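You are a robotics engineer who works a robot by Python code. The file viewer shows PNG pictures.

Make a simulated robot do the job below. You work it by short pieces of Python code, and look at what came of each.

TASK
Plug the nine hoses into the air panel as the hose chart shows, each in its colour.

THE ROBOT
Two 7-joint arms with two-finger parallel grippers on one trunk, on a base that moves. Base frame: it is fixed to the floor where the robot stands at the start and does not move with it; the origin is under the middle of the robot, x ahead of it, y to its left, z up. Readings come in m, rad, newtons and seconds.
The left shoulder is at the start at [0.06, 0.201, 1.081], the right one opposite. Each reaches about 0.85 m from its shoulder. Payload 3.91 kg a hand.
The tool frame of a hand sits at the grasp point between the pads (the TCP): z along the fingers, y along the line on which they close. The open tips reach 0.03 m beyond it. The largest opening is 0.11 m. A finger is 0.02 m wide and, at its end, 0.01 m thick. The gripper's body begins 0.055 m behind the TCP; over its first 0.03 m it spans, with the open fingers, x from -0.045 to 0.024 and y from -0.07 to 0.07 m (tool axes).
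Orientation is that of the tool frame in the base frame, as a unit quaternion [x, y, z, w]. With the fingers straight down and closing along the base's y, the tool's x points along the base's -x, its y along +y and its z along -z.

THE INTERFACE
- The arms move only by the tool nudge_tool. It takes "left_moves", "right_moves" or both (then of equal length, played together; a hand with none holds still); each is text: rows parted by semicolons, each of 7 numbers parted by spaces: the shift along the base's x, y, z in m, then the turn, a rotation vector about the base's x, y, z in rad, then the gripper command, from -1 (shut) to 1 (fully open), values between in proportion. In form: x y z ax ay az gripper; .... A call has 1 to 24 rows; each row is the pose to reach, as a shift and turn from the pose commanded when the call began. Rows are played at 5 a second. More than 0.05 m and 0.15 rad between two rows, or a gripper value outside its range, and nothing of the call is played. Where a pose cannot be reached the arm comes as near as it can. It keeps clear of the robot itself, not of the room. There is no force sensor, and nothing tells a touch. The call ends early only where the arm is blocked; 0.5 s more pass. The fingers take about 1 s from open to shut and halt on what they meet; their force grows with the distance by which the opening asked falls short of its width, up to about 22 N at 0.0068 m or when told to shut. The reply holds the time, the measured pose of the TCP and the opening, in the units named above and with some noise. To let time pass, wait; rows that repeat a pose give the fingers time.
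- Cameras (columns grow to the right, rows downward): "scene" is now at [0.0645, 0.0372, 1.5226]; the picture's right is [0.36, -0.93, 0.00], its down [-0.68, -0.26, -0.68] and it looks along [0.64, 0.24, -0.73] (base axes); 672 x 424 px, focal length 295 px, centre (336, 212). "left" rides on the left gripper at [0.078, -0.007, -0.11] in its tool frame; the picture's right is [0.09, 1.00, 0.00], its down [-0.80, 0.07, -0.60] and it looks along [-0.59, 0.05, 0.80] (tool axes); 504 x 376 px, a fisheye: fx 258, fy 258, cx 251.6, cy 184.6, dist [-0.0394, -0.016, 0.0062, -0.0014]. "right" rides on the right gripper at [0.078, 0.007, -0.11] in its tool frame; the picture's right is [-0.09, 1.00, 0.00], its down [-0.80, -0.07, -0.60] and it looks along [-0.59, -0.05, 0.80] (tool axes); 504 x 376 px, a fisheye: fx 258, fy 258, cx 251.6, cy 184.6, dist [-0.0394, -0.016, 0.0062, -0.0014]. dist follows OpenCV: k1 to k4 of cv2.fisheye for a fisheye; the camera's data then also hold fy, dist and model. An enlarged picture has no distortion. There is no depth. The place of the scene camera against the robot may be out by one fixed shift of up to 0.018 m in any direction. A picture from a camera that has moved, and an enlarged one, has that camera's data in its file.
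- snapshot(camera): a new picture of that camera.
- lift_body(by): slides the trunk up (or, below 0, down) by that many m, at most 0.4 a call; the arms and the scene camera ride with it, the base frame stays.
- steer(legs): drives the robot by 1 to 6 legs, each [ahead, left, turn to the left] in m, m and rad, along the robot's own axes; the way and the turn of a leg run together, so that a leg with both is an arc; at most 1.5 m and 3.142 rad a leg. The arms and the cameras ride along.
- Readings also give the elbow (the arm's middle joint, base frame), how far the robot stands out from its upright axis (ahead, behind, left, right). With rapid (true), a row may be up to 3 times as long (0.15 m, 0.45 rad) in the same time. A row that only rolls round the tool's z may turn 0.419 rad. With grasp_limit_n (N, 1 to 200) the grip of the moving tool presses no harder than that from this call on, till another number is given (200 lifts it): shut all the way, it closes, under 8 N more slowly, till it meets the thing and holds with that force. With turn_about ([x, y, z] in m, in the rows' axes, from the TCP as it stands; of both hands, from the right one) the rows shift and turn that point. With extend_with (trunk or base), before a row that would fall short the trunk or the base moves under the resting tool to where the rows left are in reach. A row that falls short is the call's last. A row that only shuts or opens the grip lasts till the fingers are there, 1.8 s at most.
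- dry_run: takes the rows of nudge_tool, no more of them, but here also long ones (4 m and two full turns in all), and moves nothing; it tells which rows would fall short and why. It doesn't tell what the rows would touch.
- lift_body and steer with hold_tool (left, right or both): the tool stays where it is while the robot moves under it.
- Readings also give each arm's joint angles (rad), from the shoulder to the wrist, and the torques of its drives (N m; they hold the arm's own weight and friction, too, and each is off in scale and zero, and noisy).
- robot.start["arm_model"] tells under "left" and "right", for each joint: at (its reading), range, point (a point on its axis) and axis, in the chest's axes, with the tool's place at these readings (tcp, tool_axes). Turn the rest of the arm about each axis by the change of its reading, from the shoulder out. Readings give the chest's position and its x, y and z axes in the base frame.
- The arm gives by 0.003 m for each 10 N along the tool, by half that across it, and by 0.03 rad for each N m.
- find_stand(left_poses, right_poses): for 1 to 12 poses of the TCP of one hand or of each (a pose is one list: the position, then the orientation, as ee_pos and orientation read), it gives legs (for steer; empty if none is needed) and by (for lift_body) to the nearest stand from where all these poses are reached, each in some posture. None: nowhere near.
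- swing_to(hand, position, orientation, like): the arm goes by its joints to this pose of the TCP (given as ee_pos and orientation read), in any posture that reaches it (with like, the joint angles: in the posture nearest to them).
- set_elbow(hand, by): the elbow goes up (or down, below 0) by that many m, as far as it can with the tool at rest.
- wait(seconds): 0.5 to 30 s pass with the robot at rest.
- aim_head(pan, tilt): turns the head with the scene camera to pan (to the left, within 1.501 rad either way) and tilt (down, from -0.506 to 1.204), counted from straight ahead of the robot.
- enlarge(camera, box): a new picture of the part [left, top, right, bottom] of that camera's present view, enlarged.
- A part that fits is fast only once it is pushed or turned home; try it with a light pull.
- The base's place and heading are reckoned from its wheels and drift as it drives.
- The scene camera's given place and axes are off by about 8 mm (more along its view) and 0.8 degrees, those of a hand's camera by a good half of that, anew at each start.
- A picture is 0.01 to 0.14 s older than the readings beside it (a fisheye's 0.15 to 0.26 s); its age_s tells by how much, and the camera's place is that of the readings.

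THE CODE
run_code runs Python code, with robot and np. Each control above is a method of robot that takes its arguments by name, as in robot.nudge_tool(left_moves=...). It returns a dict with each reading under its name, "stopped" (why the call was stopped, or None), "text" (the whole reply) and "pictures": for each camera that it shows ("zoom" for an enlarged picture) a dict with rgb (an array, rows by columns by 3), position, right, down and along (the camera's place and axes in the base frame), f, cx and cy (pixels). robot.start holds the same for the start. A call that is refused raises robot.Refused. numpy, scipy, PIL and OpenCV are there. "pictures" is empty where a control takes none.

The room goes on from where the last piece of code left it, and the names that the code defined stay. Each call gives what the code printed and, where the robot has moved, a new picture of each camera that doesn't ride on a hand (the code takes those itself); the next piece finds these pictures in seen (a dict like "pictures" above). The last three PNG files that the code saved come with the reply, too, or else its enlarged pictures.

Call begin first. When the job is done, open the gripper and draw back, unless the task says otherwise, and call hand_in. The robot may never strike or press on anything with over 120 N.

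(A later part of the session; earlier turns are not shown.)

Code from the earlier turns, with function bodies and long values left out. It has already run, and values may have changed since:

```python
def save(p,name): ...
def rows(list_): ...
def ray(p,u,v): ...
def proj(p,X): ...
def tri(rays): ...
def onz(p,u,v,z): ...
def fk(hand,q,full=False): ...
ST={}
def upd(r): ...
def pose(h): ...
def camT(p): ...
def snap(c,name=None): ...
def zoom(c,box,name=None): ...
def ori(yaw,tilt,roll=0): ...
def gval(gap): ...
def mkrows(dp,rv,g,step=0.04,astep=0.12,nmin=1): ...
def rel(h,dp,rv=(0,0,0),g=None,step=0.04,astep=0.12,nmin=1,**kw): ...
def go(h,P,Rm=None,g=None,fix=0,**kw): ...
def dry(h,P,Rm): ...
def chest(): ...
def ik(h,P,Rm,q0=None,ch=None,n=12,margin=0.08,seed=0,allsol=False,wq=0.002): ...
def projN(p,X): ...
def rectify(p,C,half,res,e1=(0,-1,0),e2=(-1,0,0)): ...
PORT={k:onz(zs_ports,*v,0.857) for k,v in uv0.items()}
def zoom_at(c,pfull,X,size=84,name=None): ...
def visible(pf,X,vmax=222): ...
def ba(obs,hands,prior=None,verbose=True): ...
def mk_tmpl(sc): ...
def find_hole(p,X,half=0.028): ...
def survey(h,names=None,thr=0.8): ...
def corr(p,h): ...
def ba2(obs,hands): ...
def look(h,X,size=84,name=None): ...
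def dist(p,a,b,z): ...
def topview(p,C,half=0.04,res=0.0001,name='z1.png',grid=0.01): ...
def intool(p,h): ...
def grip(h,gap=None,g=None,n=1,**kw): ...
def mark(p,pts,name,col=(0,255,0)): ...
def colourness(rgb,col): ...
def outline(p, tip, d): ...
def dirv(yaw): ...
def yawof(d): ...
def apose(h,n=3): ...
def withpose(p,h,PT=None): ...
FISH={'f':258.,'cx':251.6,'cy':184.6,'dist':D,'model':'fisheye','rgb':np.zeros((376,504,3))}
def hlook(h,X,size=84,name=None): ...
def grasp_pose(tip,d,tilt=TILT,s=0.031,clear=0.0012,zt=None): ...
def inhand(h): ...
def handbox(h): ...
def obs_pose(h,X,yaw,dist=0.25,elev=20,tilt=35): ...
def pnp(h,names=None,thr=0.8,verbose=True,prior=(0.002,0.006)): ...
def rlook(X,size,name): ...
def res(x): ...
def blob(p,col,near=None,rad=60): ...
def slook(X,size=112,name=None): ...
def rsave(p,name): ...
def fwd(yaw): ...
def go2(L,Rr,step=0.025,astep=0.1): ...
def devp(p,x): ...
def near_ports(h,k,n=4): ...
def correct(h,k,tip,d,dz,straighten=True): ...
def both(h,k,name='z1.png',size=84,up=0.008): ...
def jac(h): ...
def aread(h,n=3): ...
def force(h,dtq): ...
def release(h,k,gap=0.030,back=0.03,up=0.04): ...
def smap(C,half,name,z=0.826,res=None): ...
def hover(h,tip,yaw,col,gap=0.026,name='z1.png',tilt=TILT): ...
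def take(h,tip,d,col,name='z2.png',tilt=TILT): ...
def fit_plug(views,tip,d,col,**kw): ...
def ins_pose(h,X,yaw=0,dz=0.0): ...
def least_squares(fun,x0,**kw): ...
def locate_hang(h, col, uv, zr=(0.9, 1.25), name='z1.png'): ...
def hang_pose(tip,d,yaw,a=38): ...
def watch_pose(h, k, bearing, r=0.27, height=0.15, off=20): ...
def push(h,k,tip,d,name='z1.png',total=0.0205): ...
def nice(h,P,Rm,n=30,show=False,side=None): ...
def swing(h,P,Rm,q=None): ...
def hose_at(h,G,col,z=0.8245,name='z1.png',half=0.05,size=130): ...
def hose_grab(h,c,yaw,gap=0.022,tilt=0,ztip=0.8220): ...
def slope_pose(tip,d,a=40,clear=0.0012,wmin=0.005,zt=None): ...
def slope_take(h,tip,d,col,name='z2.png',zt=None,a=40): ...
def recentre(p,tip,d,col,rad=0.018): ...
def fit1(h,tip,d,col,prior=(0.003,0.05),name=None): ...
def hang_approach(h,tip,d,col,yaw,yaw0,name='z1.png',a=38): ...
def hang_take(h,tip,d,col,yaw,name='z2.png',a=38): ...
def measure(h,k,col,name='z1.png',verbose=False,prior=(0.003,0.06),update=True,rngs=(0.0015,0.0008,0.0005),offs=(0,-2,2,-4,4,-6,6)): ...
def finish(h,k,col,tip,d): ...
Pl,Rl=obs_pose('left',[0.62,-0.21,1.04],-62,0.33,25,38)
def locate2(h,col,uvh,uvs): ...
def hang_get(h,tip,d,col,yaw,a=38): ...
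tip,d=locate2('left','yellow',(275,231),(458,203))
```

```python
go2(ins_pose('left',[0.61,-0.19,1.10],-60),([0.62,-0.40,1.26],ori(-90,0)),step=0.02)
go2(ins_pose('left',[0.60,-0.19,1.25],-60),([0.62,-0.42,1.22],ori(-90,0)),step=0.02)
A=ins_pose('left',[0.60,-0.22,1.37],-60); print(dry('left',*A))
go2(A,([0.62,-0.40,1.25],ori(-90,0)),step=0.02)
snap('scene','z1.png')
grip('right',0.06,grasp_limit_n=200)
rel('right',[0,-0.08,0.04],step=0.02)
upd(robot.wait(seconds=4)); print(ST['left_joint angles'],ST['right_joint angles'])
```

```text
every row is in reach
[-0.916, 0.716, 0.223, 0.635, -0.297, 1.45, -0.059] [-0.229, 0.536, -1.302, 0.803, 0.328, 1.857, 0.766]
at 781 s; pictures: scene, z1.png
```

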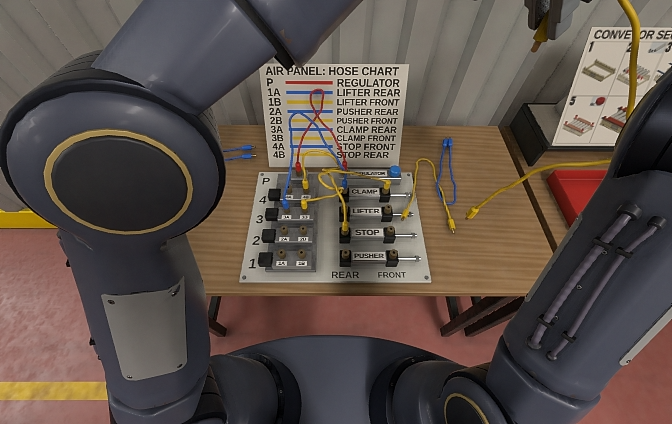

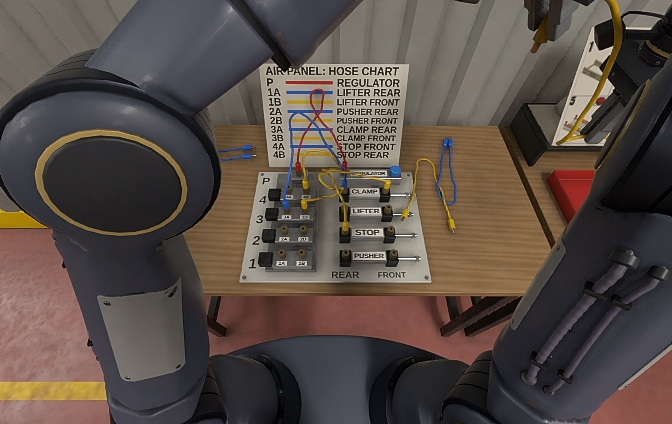

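```python
go('right',[0.58,-0.52,1.26],ori(-40,0))
A=ins_pose('left',[0.63,-0.13,1.41],-25); print(dry('left',*A))
go('left',*A,step=0.015,astep=0.06)
swing('right',[0.52,-0.40,1.18],ori(35,35))
Pr,Rr=obs_pose('right',[0.67,-0.16,1.08],40,0.30,25,38); print(Pr)
grip('right',0.05); go('right',Pr,Rr); upd(robot.wait(seconds=2))
rsave(snap('right'),'right.png')
```

```text
every row is in reach
right [0.639, -0.188, -0.108, 1.855, 0.36, 1.143, -1.541] [ 0.19 -0.28  1.45]
[ 0.5636 -0.2565  1.1712]
at 794 s; pictures: scene, right.png
```

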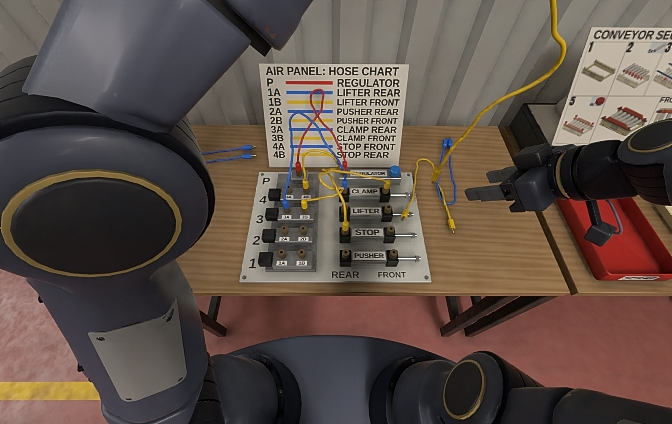

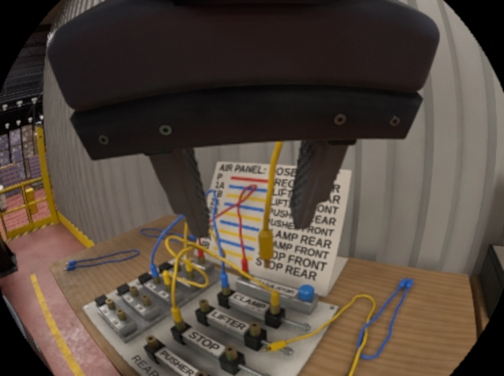

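```python
tip,d=locate2('right','yellow',(265.5,243),(436,175))
hang_get('right',tip,d,'yellow',12)
print(ST['left_joint angles'],ST['right_joint angles'])
```

```text
[ 0.6553 -0.2016  1.0804] [0.001610781980740103, 0.0016107819807401607]
[ 0.6593 -0.1997  1.0503] [-0.0428 -0.0399 -0.9983] (61, 56)
[ 0.6566 -0.2014  1.0526] [-0.0471 -0.0158 -0.9988] (59, 55)
e [-1.8 -0.5 -0.5] (45, 40)
gap 0.0146 (array([ 0.0196, -0.0003,  0.0474]), array([0.6128, 0.    , 0.7903])) (32, 25)
[-1.033, 0.667, -0.007, 0.543, -0.508, 1.625, 0.372] [2.121, -0.206, 2.108, 2.108, -0.096, 0.328, -0.176]
at 804 s; pictures: scene, z1.png, z2.png
```

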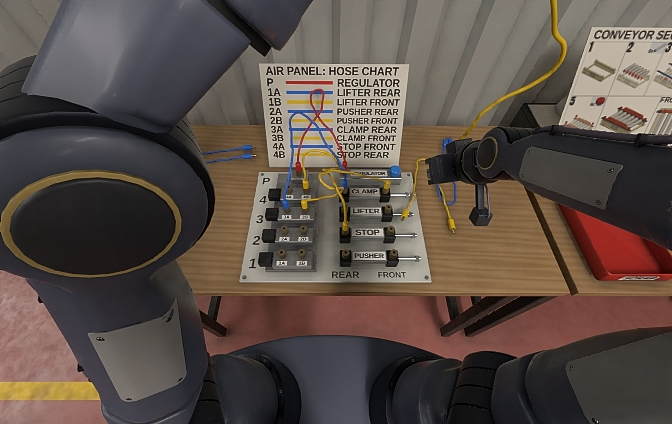

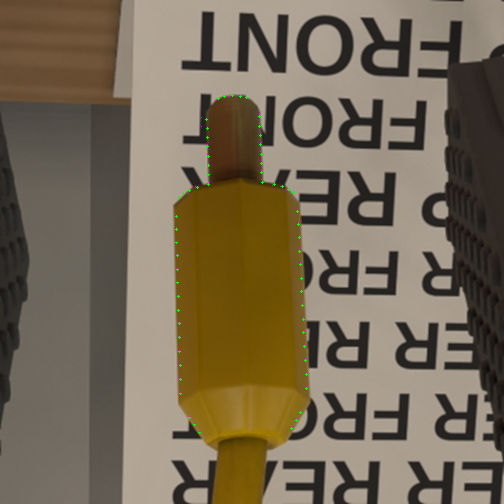

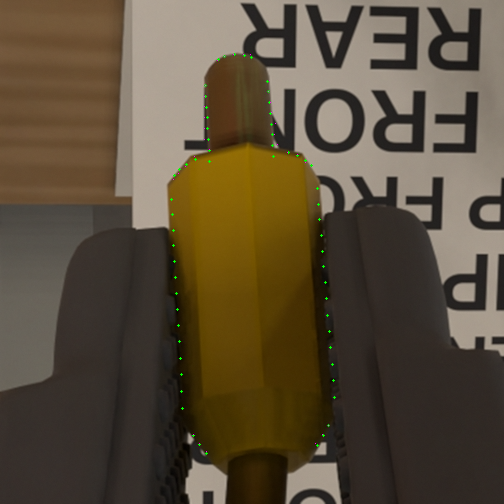

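```python
go2(ins_pose('left',[0.61,-0.02,1.28],-25),ins_pose('right',[0.62,-0.19,1.08],25))
go2(ins_pose('left',[0.60,0.08,1.12],-25),ins_pose('right',[0.60,-0.14,1.08],40))
print(ST['left_joint angles'],ST['right_joint angles'])
def swing_dev(h,q):
    q0=np.array(ST[h+'_joint angles']); P0=fk(h,q0)[0]
    return max(np.linalg.norm(fk(h,q0+(q-q0)*s)[0]-P0) for s in np.linspace(0,1,21))
for h in('left','right'):
    q=nice(h,*pose(h),show=True); print(h,swing_dev(h,q))
```

```text
[-0.703, 0.0, -0.18, 2.135, -0.576, 0.579, 0.391] [1.518, 0.195, 1.768, 2.182, -0.403, 0.524, -0.267]
0.5 0.51 [-0.7   0.   -0.18  2.14 -0.57  0.57  0.38] [0.24 0.32 1.44]
0.54 0.51 [-0.26  0.    0.26  2.14 -0.57  0.57  0.38] [0.24 0.32 1.44]
0.56 0.51 [-0.24  0.    0.28  2.14 -0.57  0.57  0.38] [0.24 0.32 1.44]
0.64 0.51 [-0.09  0.    0.42  2.14 -0.57  0.57  0.38] [0.24 0.32 1.44]
left 0.0019301950838274897
0.43 0.47 [-0.14 -0.02 -0.01  2.19  0.07  0.48 -0.7 ] [ 0.24 -0.32  1.44]
0.46 0.47 [-0.06 -0.02  0.06  2.19  0.07  0.48 -0.71] [ 0.24 -0.32  1.44]
0.51 0.47 [ 0.01 -0.02  0.13  2.19  0.08  0.48 -0.71] [ 0.24 -0.32  1.44]
0.53 0.47 [ 0.06 -0.02  0.18  2.19  0.08  0.48 -0.71] [ 0.24 -0.32  1.44]
right 0.03098918007718115
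at 808 s; pictures: scene
```

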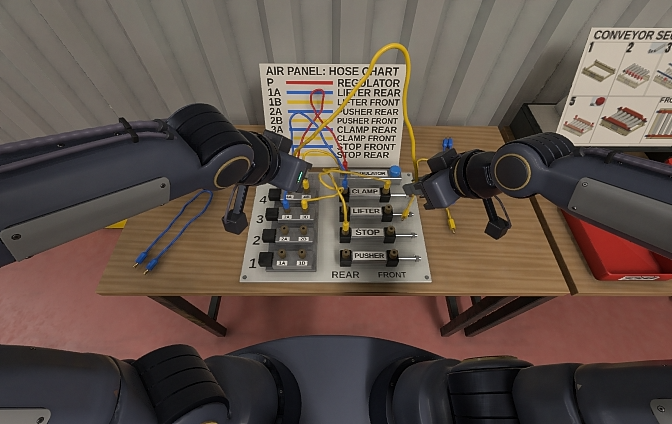

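```python
swing('right',*pose('right'))
W=watch_pose('right','2B',62,0.30,0.16); print(W[0],dry('right',*W))
A=ins_pose('left',PORT['2B'],-28,0.045); print(dry('left',*A))
go2(A,W,step=0.02)
go('left',*ins_pose('left',PORT['2B'],-28,0.013),step=0.015)
tip,d=measure('left','2B','yellow','z1.png'); print(ST['left_joint angles'],ST['right_joint angles'])
```

```text
right [0.176, -0.024, 0.29, 2.185, 0.093, 0.487, -0.726] [ 0.24 -0.31  1.44]
[ 0.5912 -0.093   1.005 ] every row is in reach
every row is in reach
[(0, 48, 1.6), (-2, 34, -1.5), (2, 48, 1.6), (-4, 32, -4.2), (4, 34, 3.7), (-6, 37, -6.6), (6, 29, 5.1)]
off mm [ 0.9 -1.1 10.9] lean deg [ 1.2 -0.7] (58, 48) vs held [ 1.4 -0.5 -0.8] devs [array([-1.1,  0.7, -0.3, -1.7, -2.1, -0.2]), array([-0.4,  0. ,  0.1, -0.2, -0.7,  1.8])]
[-0.764, 0.806, -0.728, 2.283, -0.703, -0.489, 0.494] [-0.023, 0.374, 0.129, 2.327, -0.106, -0.044, -0.578]
at 817 s; pictures: scene, z1.png
```

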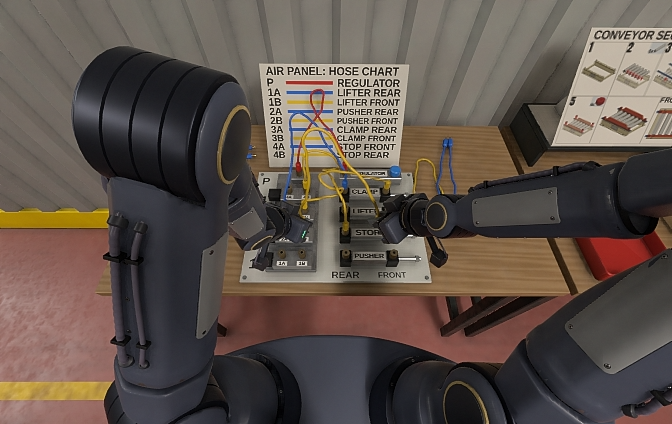

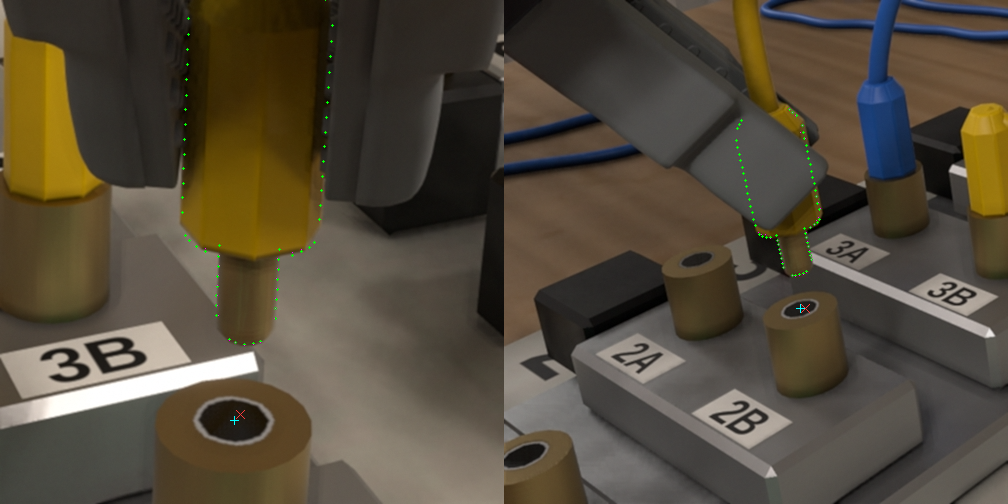

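```python
ok=finish('left','2B','yellow',tip,d)
if ok:
    release('left','2B',back=0.04,up=0.04); grip('left',0.06)
    Lp=obs_pose('left',PORT['PUF'],-70,0.36,26,33); print(Lp[0],dry('left',*Lp))
    go('left',[0.54,0.14,1.02],ori(-50,35))
    A=ins_pose('right',PORT['PUF'],42,0.04); print(dry('right',*A))
    go('right',*A,step=0.02)
    go('left',*Lp)
    go('right',*ins_pose('right',PORT['PUF'],42,0.013),step=0.015)
    tip,d=measure('right','PUF','yellow','z3.png'); print(ST['left_joint angles'],ST['right_joint angles'])
```

```text
off mm [ 0.8 -1.2  4.6] lean deg [ 1.1 -0.6] (54, 46) vs held [ 0.4 -0.3  0.3] devs [array([-1. ,  0.4, -1. , -1.2, -1.6,  1.8]), array([-0.8,  0.2, -0. ,  0.1, -1.2,  0.4])]
off mm [0.2 0.1 4.3] lean deg [ 0.2 -0.3] (54, 49) vs held [-0. -0.  0.] devs [array([-1.8, -0.1, -0.6, -1.4, -1.9,  1.8]), array([-0.4,  0.2, -0.1,  0.3, -0.6,  1.4])]
5.0:4.1/-4N 11.0:6.9/-7N 15.0:11.7/-9N 18.0:13.4/-14N 20.5:13.5/-21N 13.8:13.3/-1N 12.6:13.3/5N HOME
[0.5092 0.0468 0.9891] every row is in reach
every row is in reach
[(0, 40, -2.1), (-2, 57, -2.1), (2, 32, 1.7), (-4, 56, -2.0), (4, 18, 3.7), (-6, 33, -6.5), (6, 29, 5.7)]
off mm [-1.1 -0.8 15.4] lean deg [2.7 2.1] (61, 54) vs held [-1.2 -0.9  1.5] devs [array([ 0.1, -0.7, -0.6, -0.7, -2.4, -1.5]), array([-1.3,  1.1,  0.6,  3. , -1. ,  2.5])]
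[-0.661, 0.435, -0.456, 2.389, -1.92, -0.344, 0.979] [0.389, 0.497, 0.253, 2.445, -0.316, -0.257, -0.681]
at 843 s; pictures: scene, z1.png, z2.png, z3.png
```

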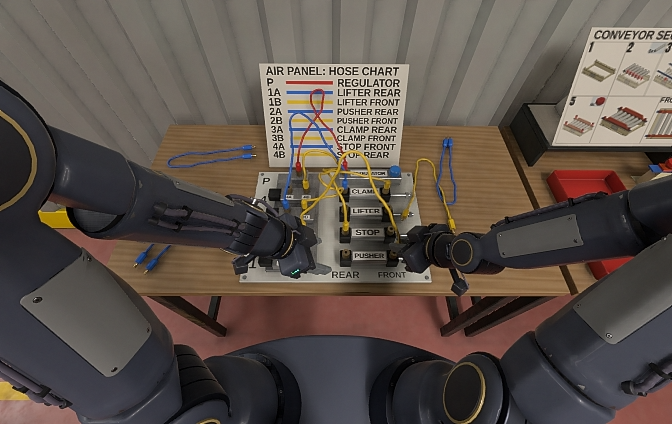

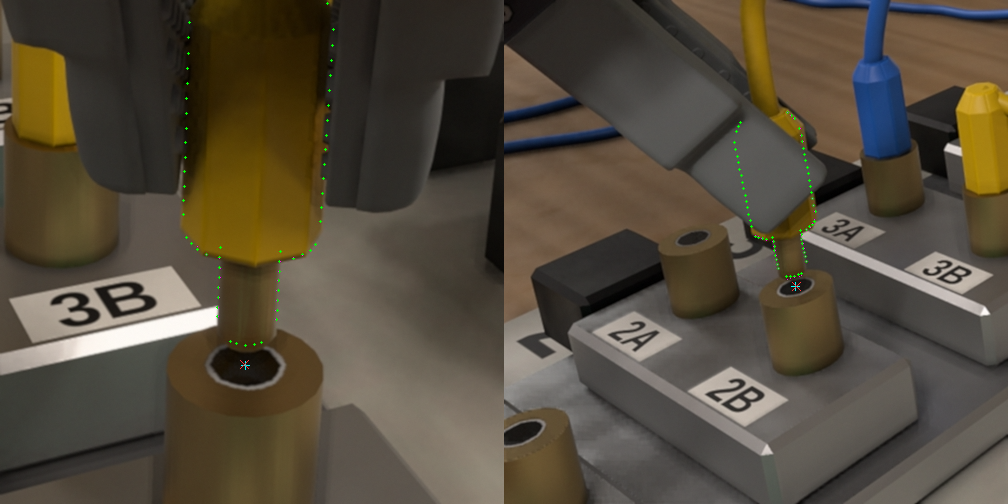

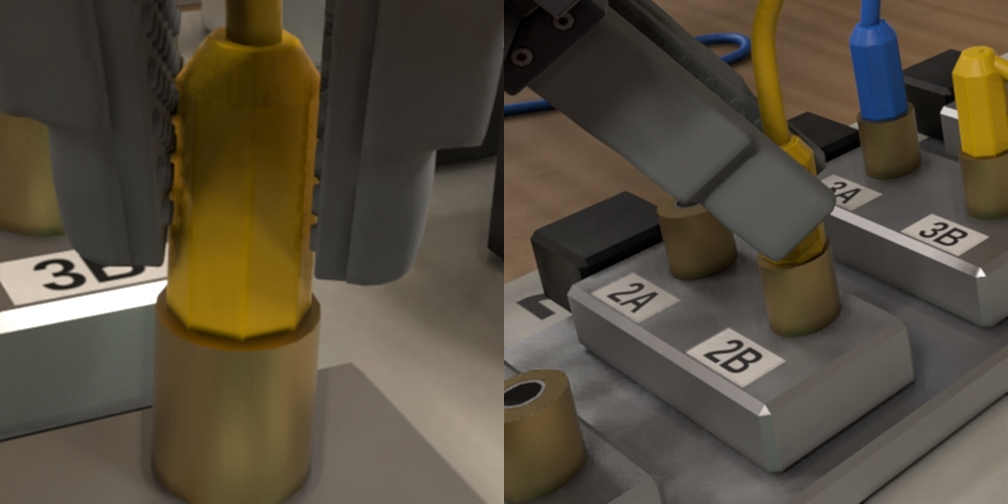

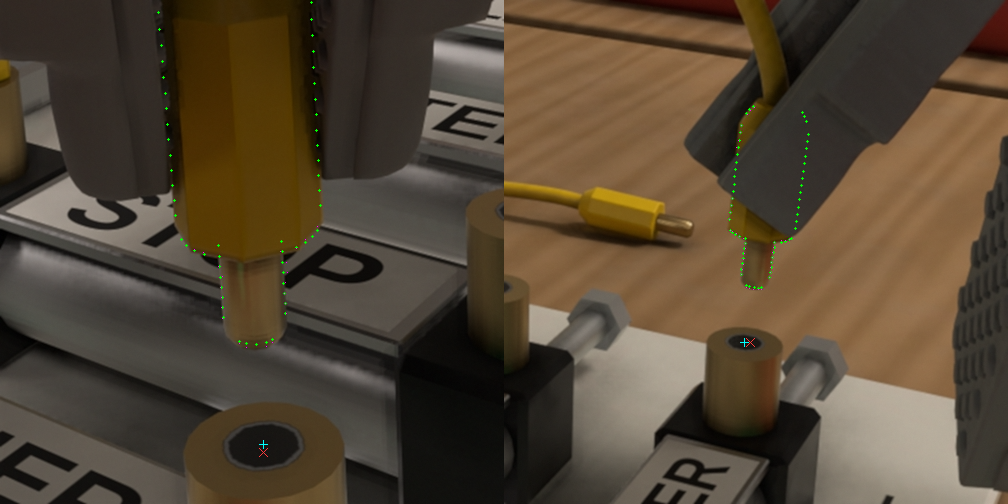

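```python
ok=finish('right','PUF','yellow',tip,d)
if ok:
    release('right','PUF',back=0.04,up=0.04)
    go2(([0.52,0.14,1.08],ori(-55,30)),([0.56,-0.27,1.04],ori(60,45)))
    go('right',[0.66,-0.30,1.0],ori(80,55)); 
    rsave(hlook('right',PORT['LIR']+[0,-0.03,0.05],190),'z3.png')
    go('left',[0.55,0.42,1.15],ori(-20,10))
```

```text
off mm [0.3 0.1 4.1] lean deg [-0.1  0.1] (57, 52) vs held [ 0.2  0.  -0.2] devs [array([-0.1,  0. ,  0.3, -1.9, -1.7, -1.1]), array([-1. ,  0.9,  0. ,  1.8, -1.2,  1.5])]
5.0:2.8/-3N 11.0:7.9/-5N 15.0:9.5/-12N 18.0:13.4/-11N 20.5:13.5/-16N 13.8:13.4/5N HOME
at 868 s; pictures: scene, z1.png, z2.png, z3.png
```

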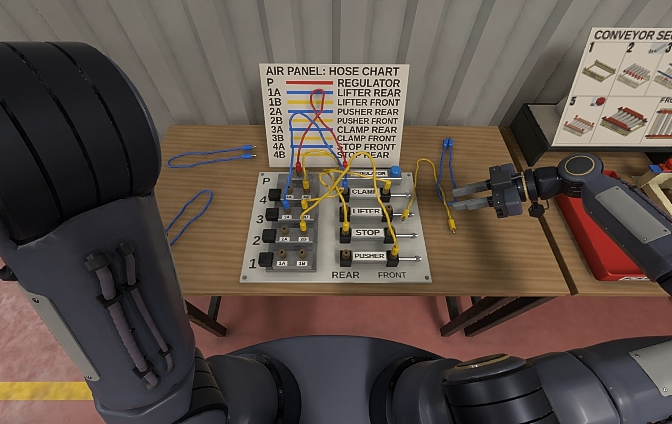

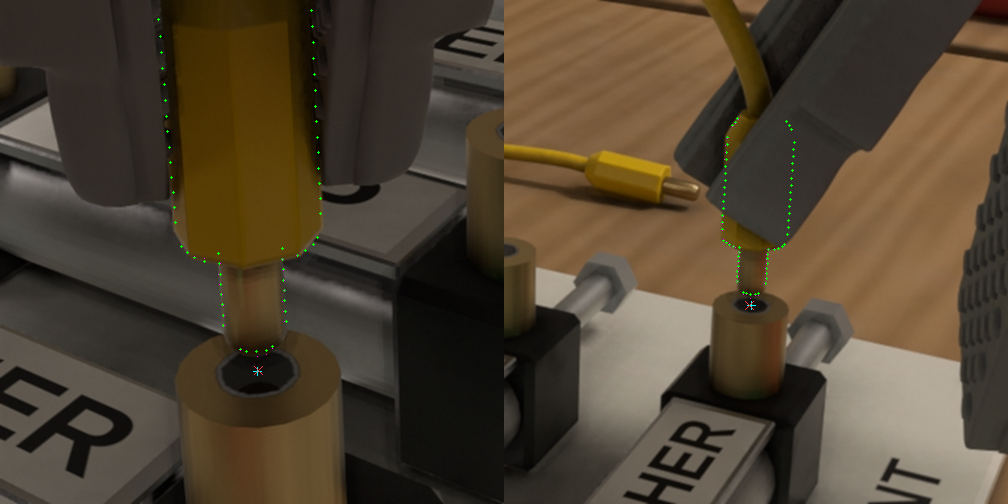

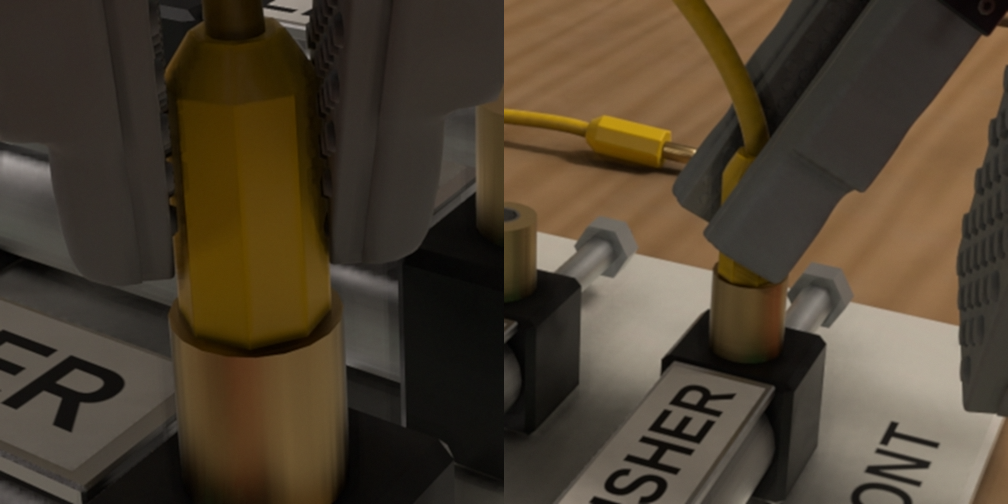

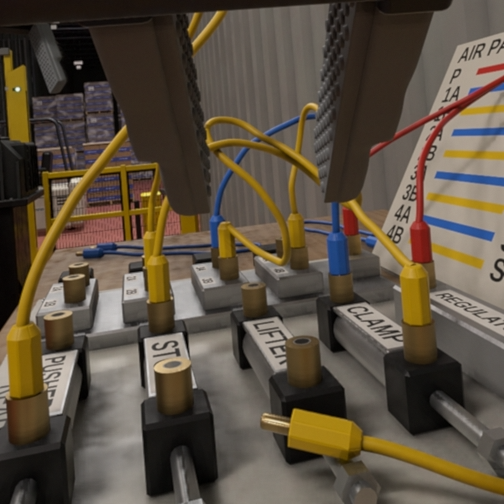

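```python
go('right',[0.58,-0.40,1.12],ori(40,25))
swing('left',[0.55,0.48,1.05],ori(-15,-20))
tip,d=hover('left',[0.520,0.492],-20,'blue',0.023)
```

```text
left [0.342, 0.415, -0.206, 1.524, -0.48, 1.323, -0.593] [0.37 0.35 1.4 ]
[0.5204 0.4928 0.829 ] -21.9 (63, 56) [0.323, 1.026, -0.281, 1.26, -0.635, 1.428, -0.456]
at 878 s; pictures: scene, z1.png
```

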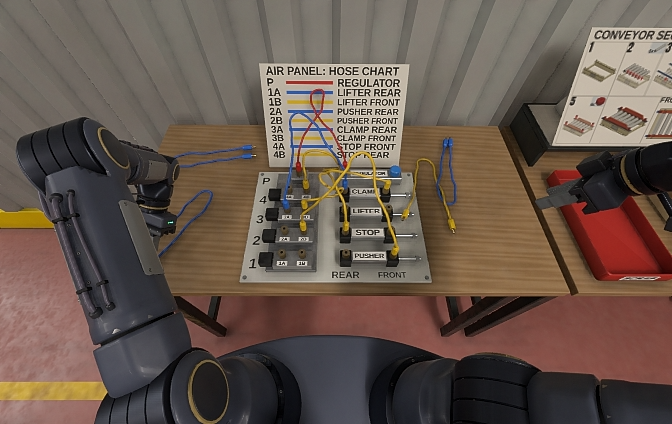

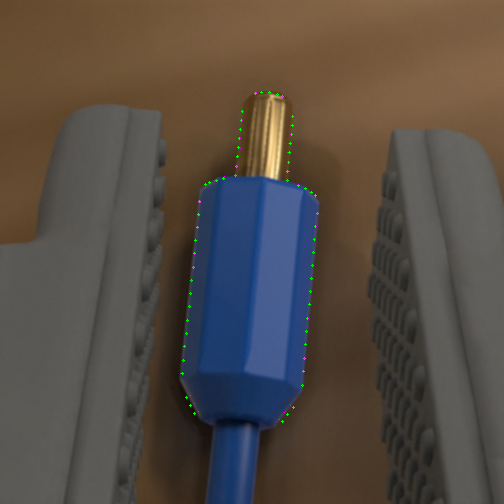

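```python
take('left',tip,d,'blue')
rel('left',[0,0,0.03],step=0.01)
rel('left',[0.04,-0.02,0.15],step=0.025)
go('left',*ins_pose('left',[0.58,0.45,1.22],-15),step=0.02,astep=0.09)
go('left',*ins_pose('left',[0.57,0.40,1.44],-15),step=0.02)
A=ins_pose('left',[0.57,0.20,1.49],-15); print(dry('left',*A))
go('left',*A,step=0.015)
Pr,Rr=obs_pose('right',[0.60,0.20,1.11],66,0.36,25,38); print(Pr)
grip('right',0.05)
swing('right',[0.55,-0.22,1.24],ori(50,35))
go('right',Pr,Rr); upd(robot.wait(seconds=3))
rsave(snap('right'),'right.png')
```

```text
at [ 0.2 -0.3  0.7]
gap 0.0147 (array([ 0.0157, -0.0006,  0.0483]), array([0.6698, 0.    , 0.7425])) (54, 52)
every row is in reach
[0.5245 0.0169 1.2266]
right [0.01, -0.244, -0.01, 1.892, 0.147, 1.119, -0.997] [ 0.16 -0.31  1.43]
at 906 s; pictures: scene, z2.png, right.png
```

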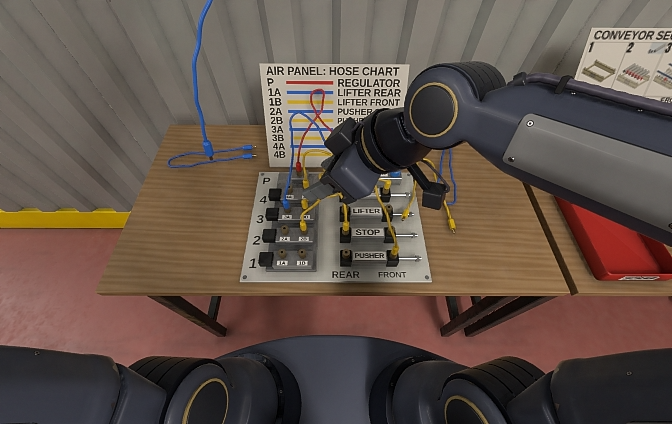

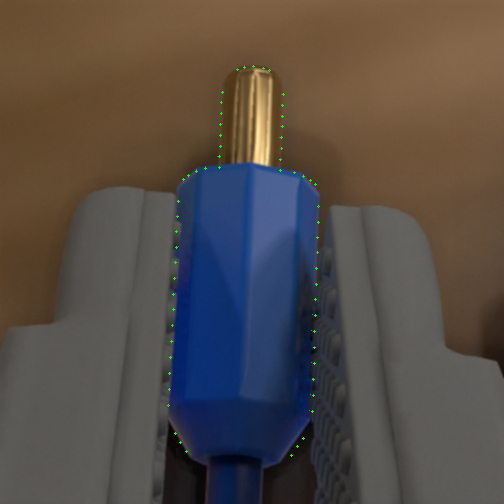

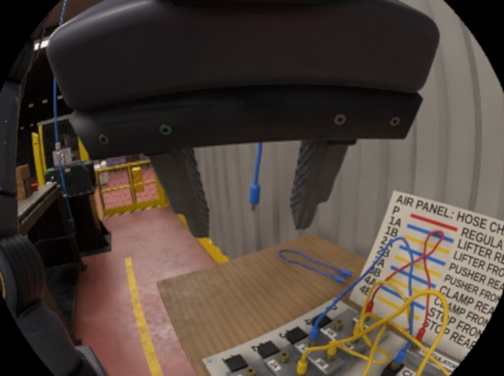

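```python
tip,d=locate2('right','blue',(255,194),(208,149))
hang_get('right',tip,d,'blue',55)
go2(ins_pose('left',[0.57,0.17,1.44],-15),ins_pose('right',[0.59,0.02,1.18],60))
go2(ins_pose('left',[0.56,0.12,1.16],-8),ins_pose('right',[0.66,-0.17,1.16],75))
print(ST['left_joint angles'],ST['right_joint angles'])
rsave(snap('left'),'left.png')
```

```text
[0.6527 0.2507 1.1441] [0.001084176551243615, 0.00108417655124383]
[0.6481 0.2533 1.1186] [-0.1326  0.0576 -0.9895] (63, 62)
go err right [ 0.0008  0.0038 -0.0033] 0.006092481078063075
[0.649  0.254  1.1202] [-0.1355  0.0693 -0.9884] (63, 60)
e [-1.4  0.4  0.7] (60, 57)
gap 0.0148 (array([ 0.0184, -0.0003,  0.048 ]), array([0.618 , 0.    , 0.7862])) (33, 28)
[0.176, -0.311, 0.707, 2.224, -0.511, 0.667, 0.611] [0.246, 0.223, 0.257, 1.552, 0.251, 1.218, -1.401]
at 923 s; pictures: scene, z1.png, z2.png, left.png
```

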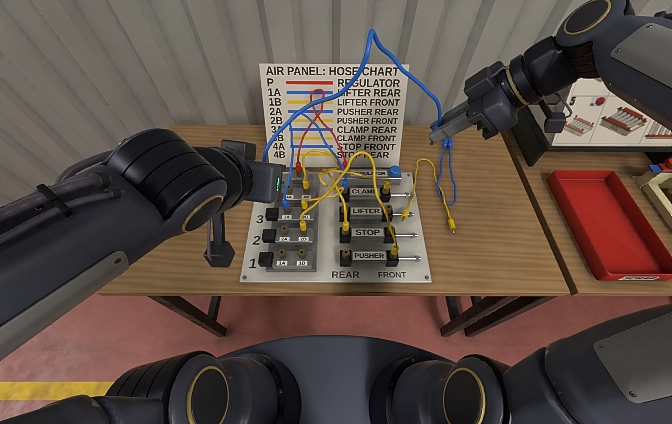

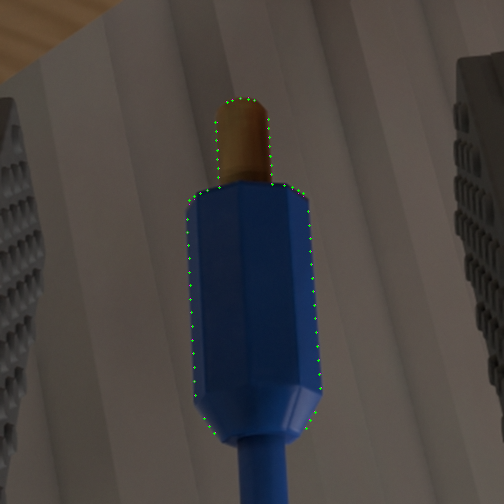

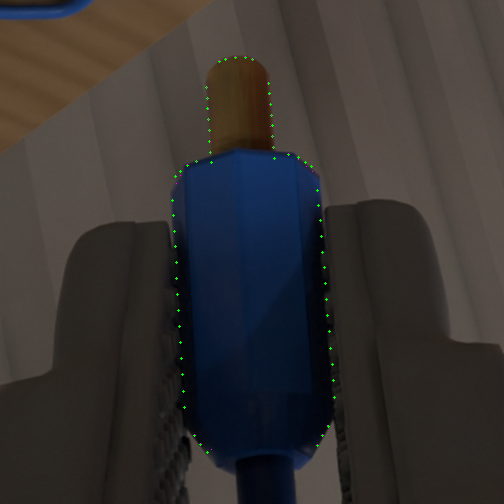

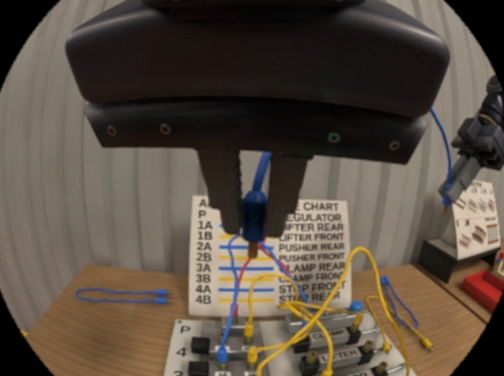

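```python
W=watch_pose('left','LIR',-26,0.32,0.16); print(W[0],dry('left',*W))
A=ins_pose('right',PORT['LIR']-0.14*fwd(82),82,0.04); print(dry('right',*A))
go2(W,A,step=0.02)
rsave(hlook('left',PORT['LIR']+[0,-0.03,0.06],160),'z1.png')
go('right',*ins_pose('right',PORT['LIR']-0.05*fwd(82),82,0.03),step=0.012)
rsave(hlook('left',PORT['LIR']+[0,-0.03,0.06],160),'z2.png')
rsave(snap('right'),'z3.png')
```

```text
[0.5487 0.1151 1.0116] every row is in reach
every row is in reach
at 932 s; pictures: scene, z1.png, z2.png, z3.png
```

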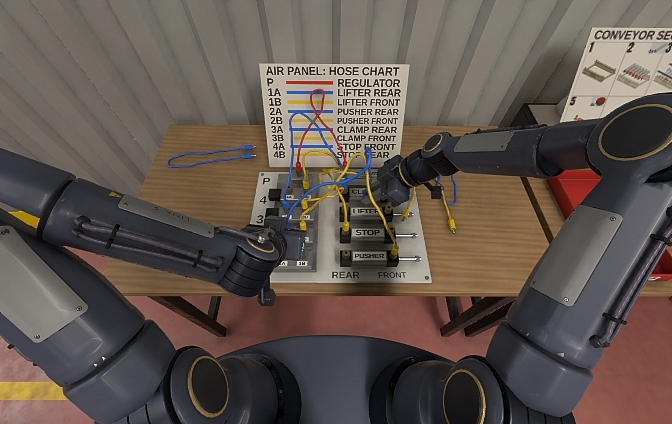

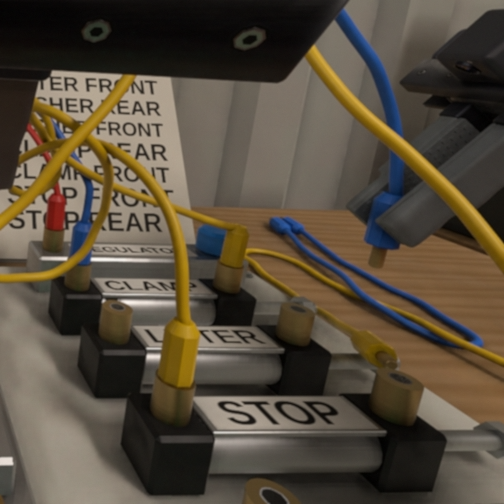

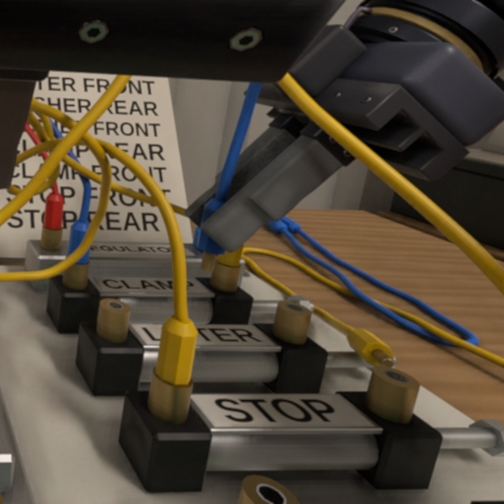

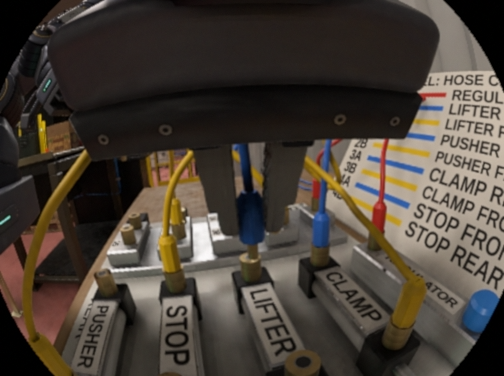

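```python
go('right',*ins_pose('right',PORT['LIR'],82,0.025),step=0.012)
go('right',*ins_pose('right',PORT['LIR'],82,0.013),step=0.012)
tip,d=measure('right','LIR','blue','z1.png'); print(ST['left_joint angles'],ST['right_joint angles'])
```

```text
[(0, 58, -1.2), (-2, 54, -1.2), (2, 38, -1.0), (-4, 47, -1.3), (4, 33, 3.4), (-6, 30, -6.0), (6, 35, 6.3)]
off mm [ 0.  -0.3 12.6] lean deg [-0.   0.5] (66, 57) vs held [-0.2 -1.   0.8] devs [array([-0.7, -1.3, -0.5, -2.3,  0.1,  0.8]), array([-1.8,  0.4, -0.1,  0.8, -0.7, -0.1])]
[0.426, 0.614, 1.019, 2.557, -2.039, 1.058, 2.005] [0.093, 0.88, 0.241, 1.649, 0.232, 0.531, -1.588]
at 943 s; pictures: scene, z1.png
```

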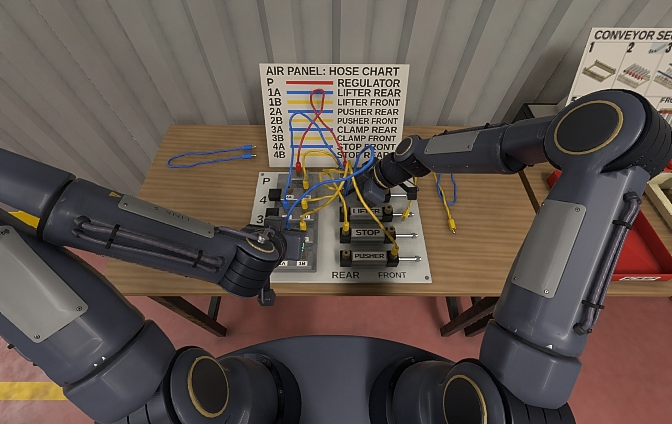

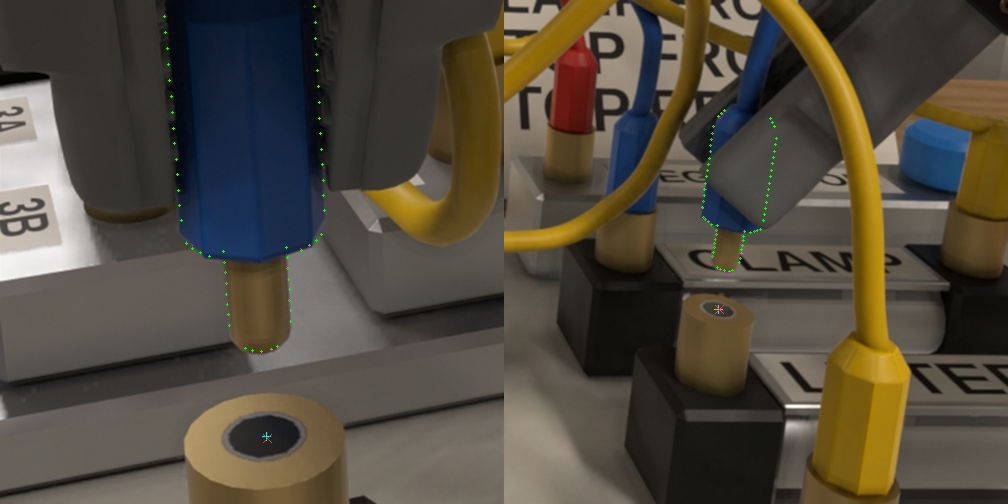

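```python
ok=finish('right','LIR','blue',tip,d)
if ok:
    release('right','LIR',back=0.04,up=0.025)
    rel('right',-0.07*fwd(82)+[0,0,0.015],step=0.012)
    rsave(hlook('left',PORT['LIR']+[0,-0.03,0.06],160),'z3.png')
    rel('right',-0.07*fwd(82)+[0,0,0.02],step=0.015)
```

```text
off mm [-0.6  0.   5.2] lean deg [-0.1  0.3] (65, 47) vs held [-0.1 -0.2  0.4] devs [array([-0.3, -0.5, -0.4, -0.9, -0.1,  0.9]), array([-1.7,  0.5, -0.3,  1.1,  0.4,  0.7])]
5.0:4.1/-3N 11.0:7.6/-6N 15.0:9.8/-13N 18.0:12.3/-13N 20.5:12.4/-17N 12.7:12.3/5N HOME
at 975 s; pictures: scene, z1.png, z2.png, z3.png
```

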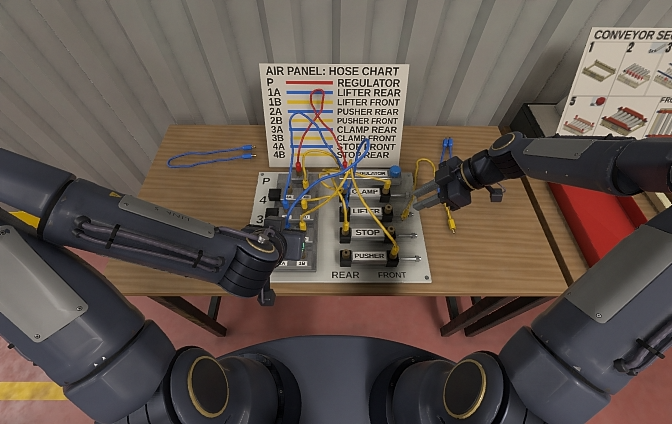

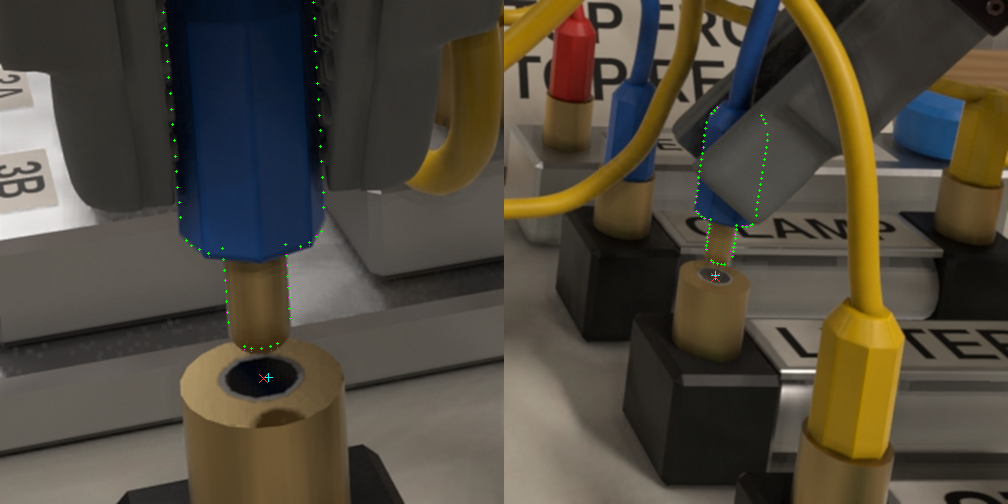

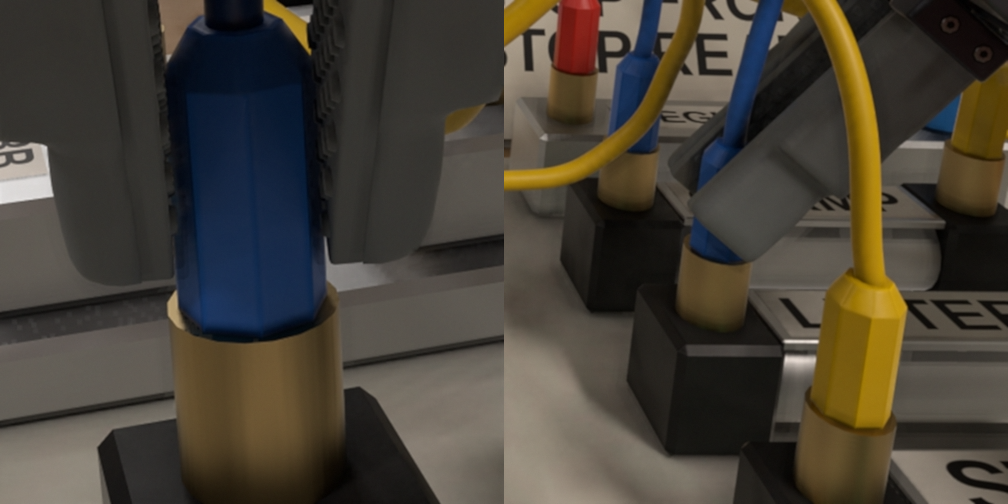

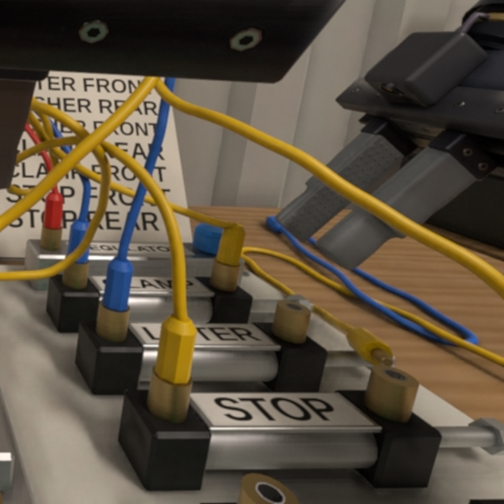

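```python
A=ins_pose('left',PORT['1A'],-42,0.04); print(dry('left',*A))
go('left',*A,step=0.02)
grip('right',0.06)
go('right',[0.60,-0.28,1.04],ori(75,35))
go('right',[0.51,-0.22,1.05],ori(72,33))
Rp=obs_pose('right',PORT['1A'],72,0.36,28,33); print(Rp[0],dry('right',*Rp))
go('right',*Rp)
go('left',*ins_pose('left',PORT['1A'],-42,0.013),step=0.015)
tip,d=measure('left','1A','blue','z1.png'); print(ST['left_joint angles'],ST['right_joint angles'])
```

```text
every row is in reach
[ 0.5097 -0.0468  1.0033] every row is in reach
[(0, 35, 0.3), (-2, 30, -2.6), (2, 70, 2.4), (-4, 24, -5.4), (4, 71, 2.3), (-6, 27, -5.4), (6, 35, 5.3)]
off mm [ 1.  -0.3  9.7] lean deg [-0.6  0.3] (78, 70) vs held [ 1.8 -1.  -1.2] devs [array([-0.1,  0.5, -0.2,  0.4, -0.5,  2.4]), array([-0.5, -0.9, -1.1,  0.6, -2.3,  0.5])]
[1.047, 0.78, 0.916, 2.482, -2.529, 0.394, 1.248] [0.037, 0.358, 0.33, 2.384, 0.166, 0.201, -1.187]
at 984 s; pictures: scene, z1.png
```

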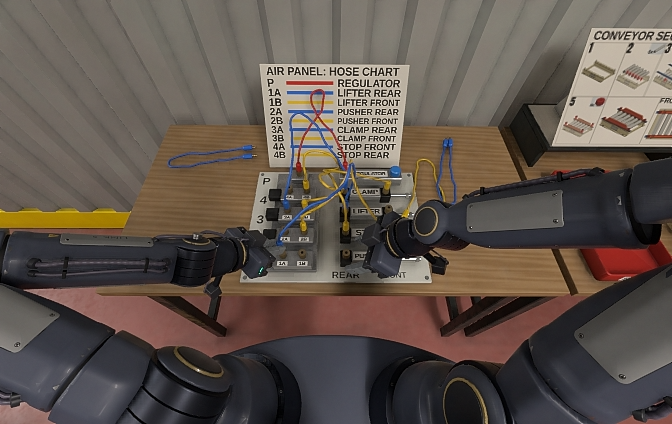

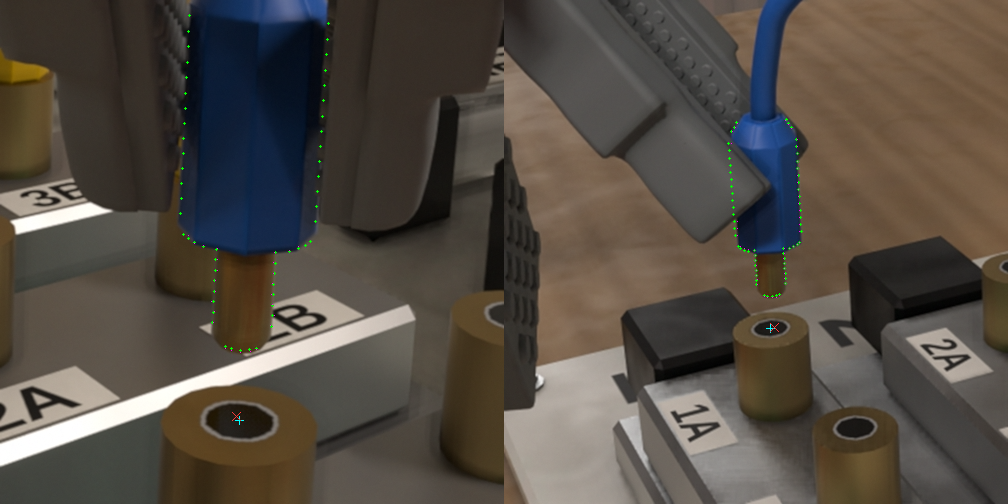

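```python
ok=finish('left','1A','blue',tip,d)
if ok:
    release('left','1A',back=0.04,up=0.04)
    go2(([0.52,0.30,1.08],ori(-40,25)),([0.51,-0.24,1.10],ori(60,25)))
    go2(([0.52,0.55,1.18],ori(-20,10)),([0.52,-0.55,1.18],ori(20,10)),step=0.04)
    swing('left',[0.52,0.55,1.18],ori(-20,10)); swing('right',[0.52,-0.55,1.18],ori(20,10))
    zoom('scene',[235,85,475,290],'z3.png')
```

```text
off mm [ 1.2 -0.2  4.7] lean deg [ 0.2 -0.3] (81, 73) vs held [-0.2  0.1  0.2] devs [array([-0.5, -0.5, -1.1, -0.4,  0.1,  0.6]), array([-0.9, -0.9, -0.7, -0.8, -3.1,  0.3])]
off mm [ 0.1 -0.6  5. ] lean deg [0.1 0.3] (81, 70) vs held [ 0.1 -0.  -0.1] devs [array([-0.6, -0.6, -1.2,  0. , -0.4,  1.1]), array([ 0.6, -1.2, -0.3, -0.9, -1.7,  0.6])]
5.0:5.7/-1N 11.0:9.3/-4N 15.0:13.5/-7N 18.0:13.8/-10N 20.5:13.9/-17N 14.2:13.6/1N 13.0:13.5/5N HOME
go2 err left [0.0026 0.0847 0.0323]
go2 err right [ 0.0033 -0.0795  0.0212]
left [0.756, 0.117, -0.047, 1.363, -0.07, 1.342, -1.183] [0.27 0.34 1.43]
right [0.681, 0.117, -0.148, 1.36, -0.056, 1.349, -1.19] [ 0.27 -0.34  1.43]
at 1015 s; pictures: scene, z1.png, z2.png, z3.png
```

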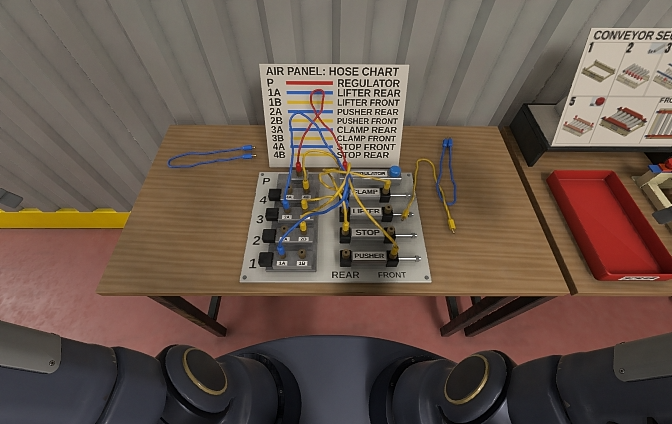

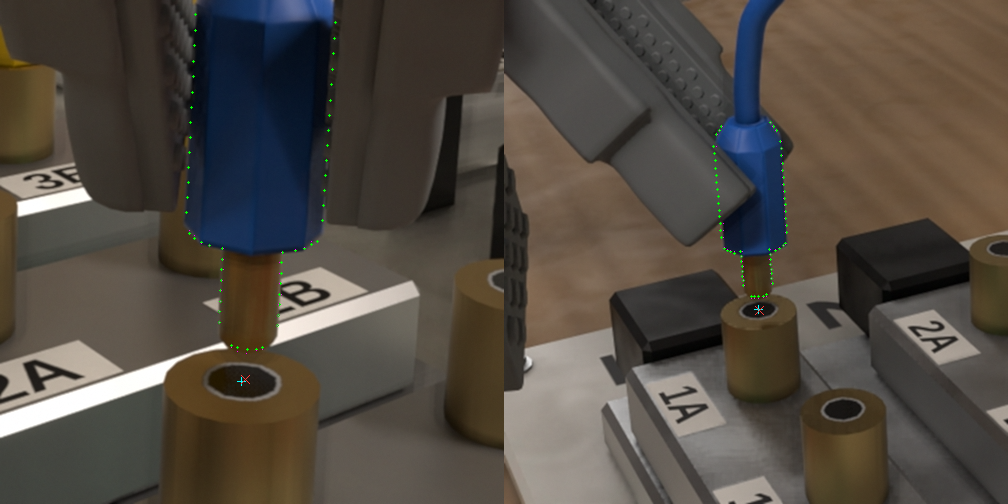

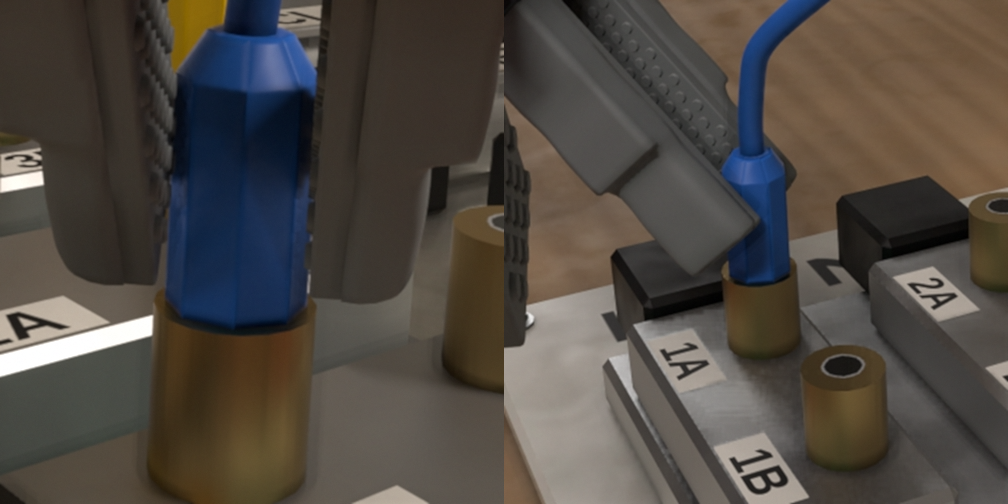

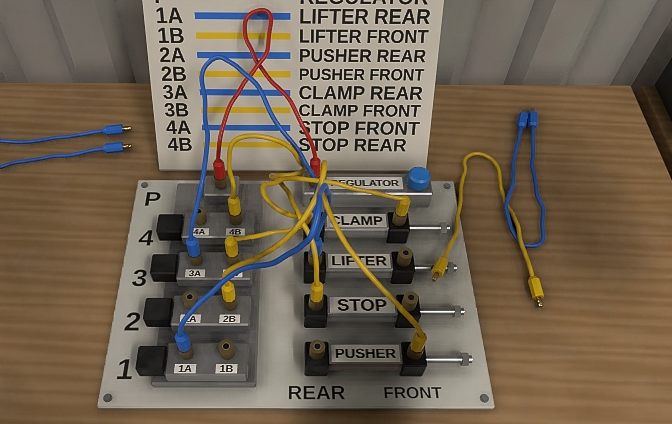

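```python
grip('right',0.04)
go('right',[0.70,-0.40,1.08],ori(0,0))
go('right',[0.84,-0.36,0.93],ori(0,0),step=0.025); apose('right',1); print(ST['right_joint angles'])
c,yaw=hose_at('right',[0.835,-0.36],'blue',z=0.8245)
hose_grab('right',c,yaw,gap=0.022)
rel('right',[0,0,0.006],step=0.006); print(ST['right_finger_gap'])
rel('right',[-0.08,-0.005,0.0],step=0.008)
rsave(hlook('right',[0.71,-0.33,0.83],200),'z2.png')
zoom('scene',[380,120,540,280],'z3.png');
```

```text
[0.243, 1.141, -0.016, 0.667, -0.342, 1.26, -0.154]
[ 0.835  -0.3642] 3.2
at [ 1.6  1.2 -1.9]
gap 0.0057
0.0056
at 1031 s; pictures: scene, z1.png, z2.png, z3.png
```

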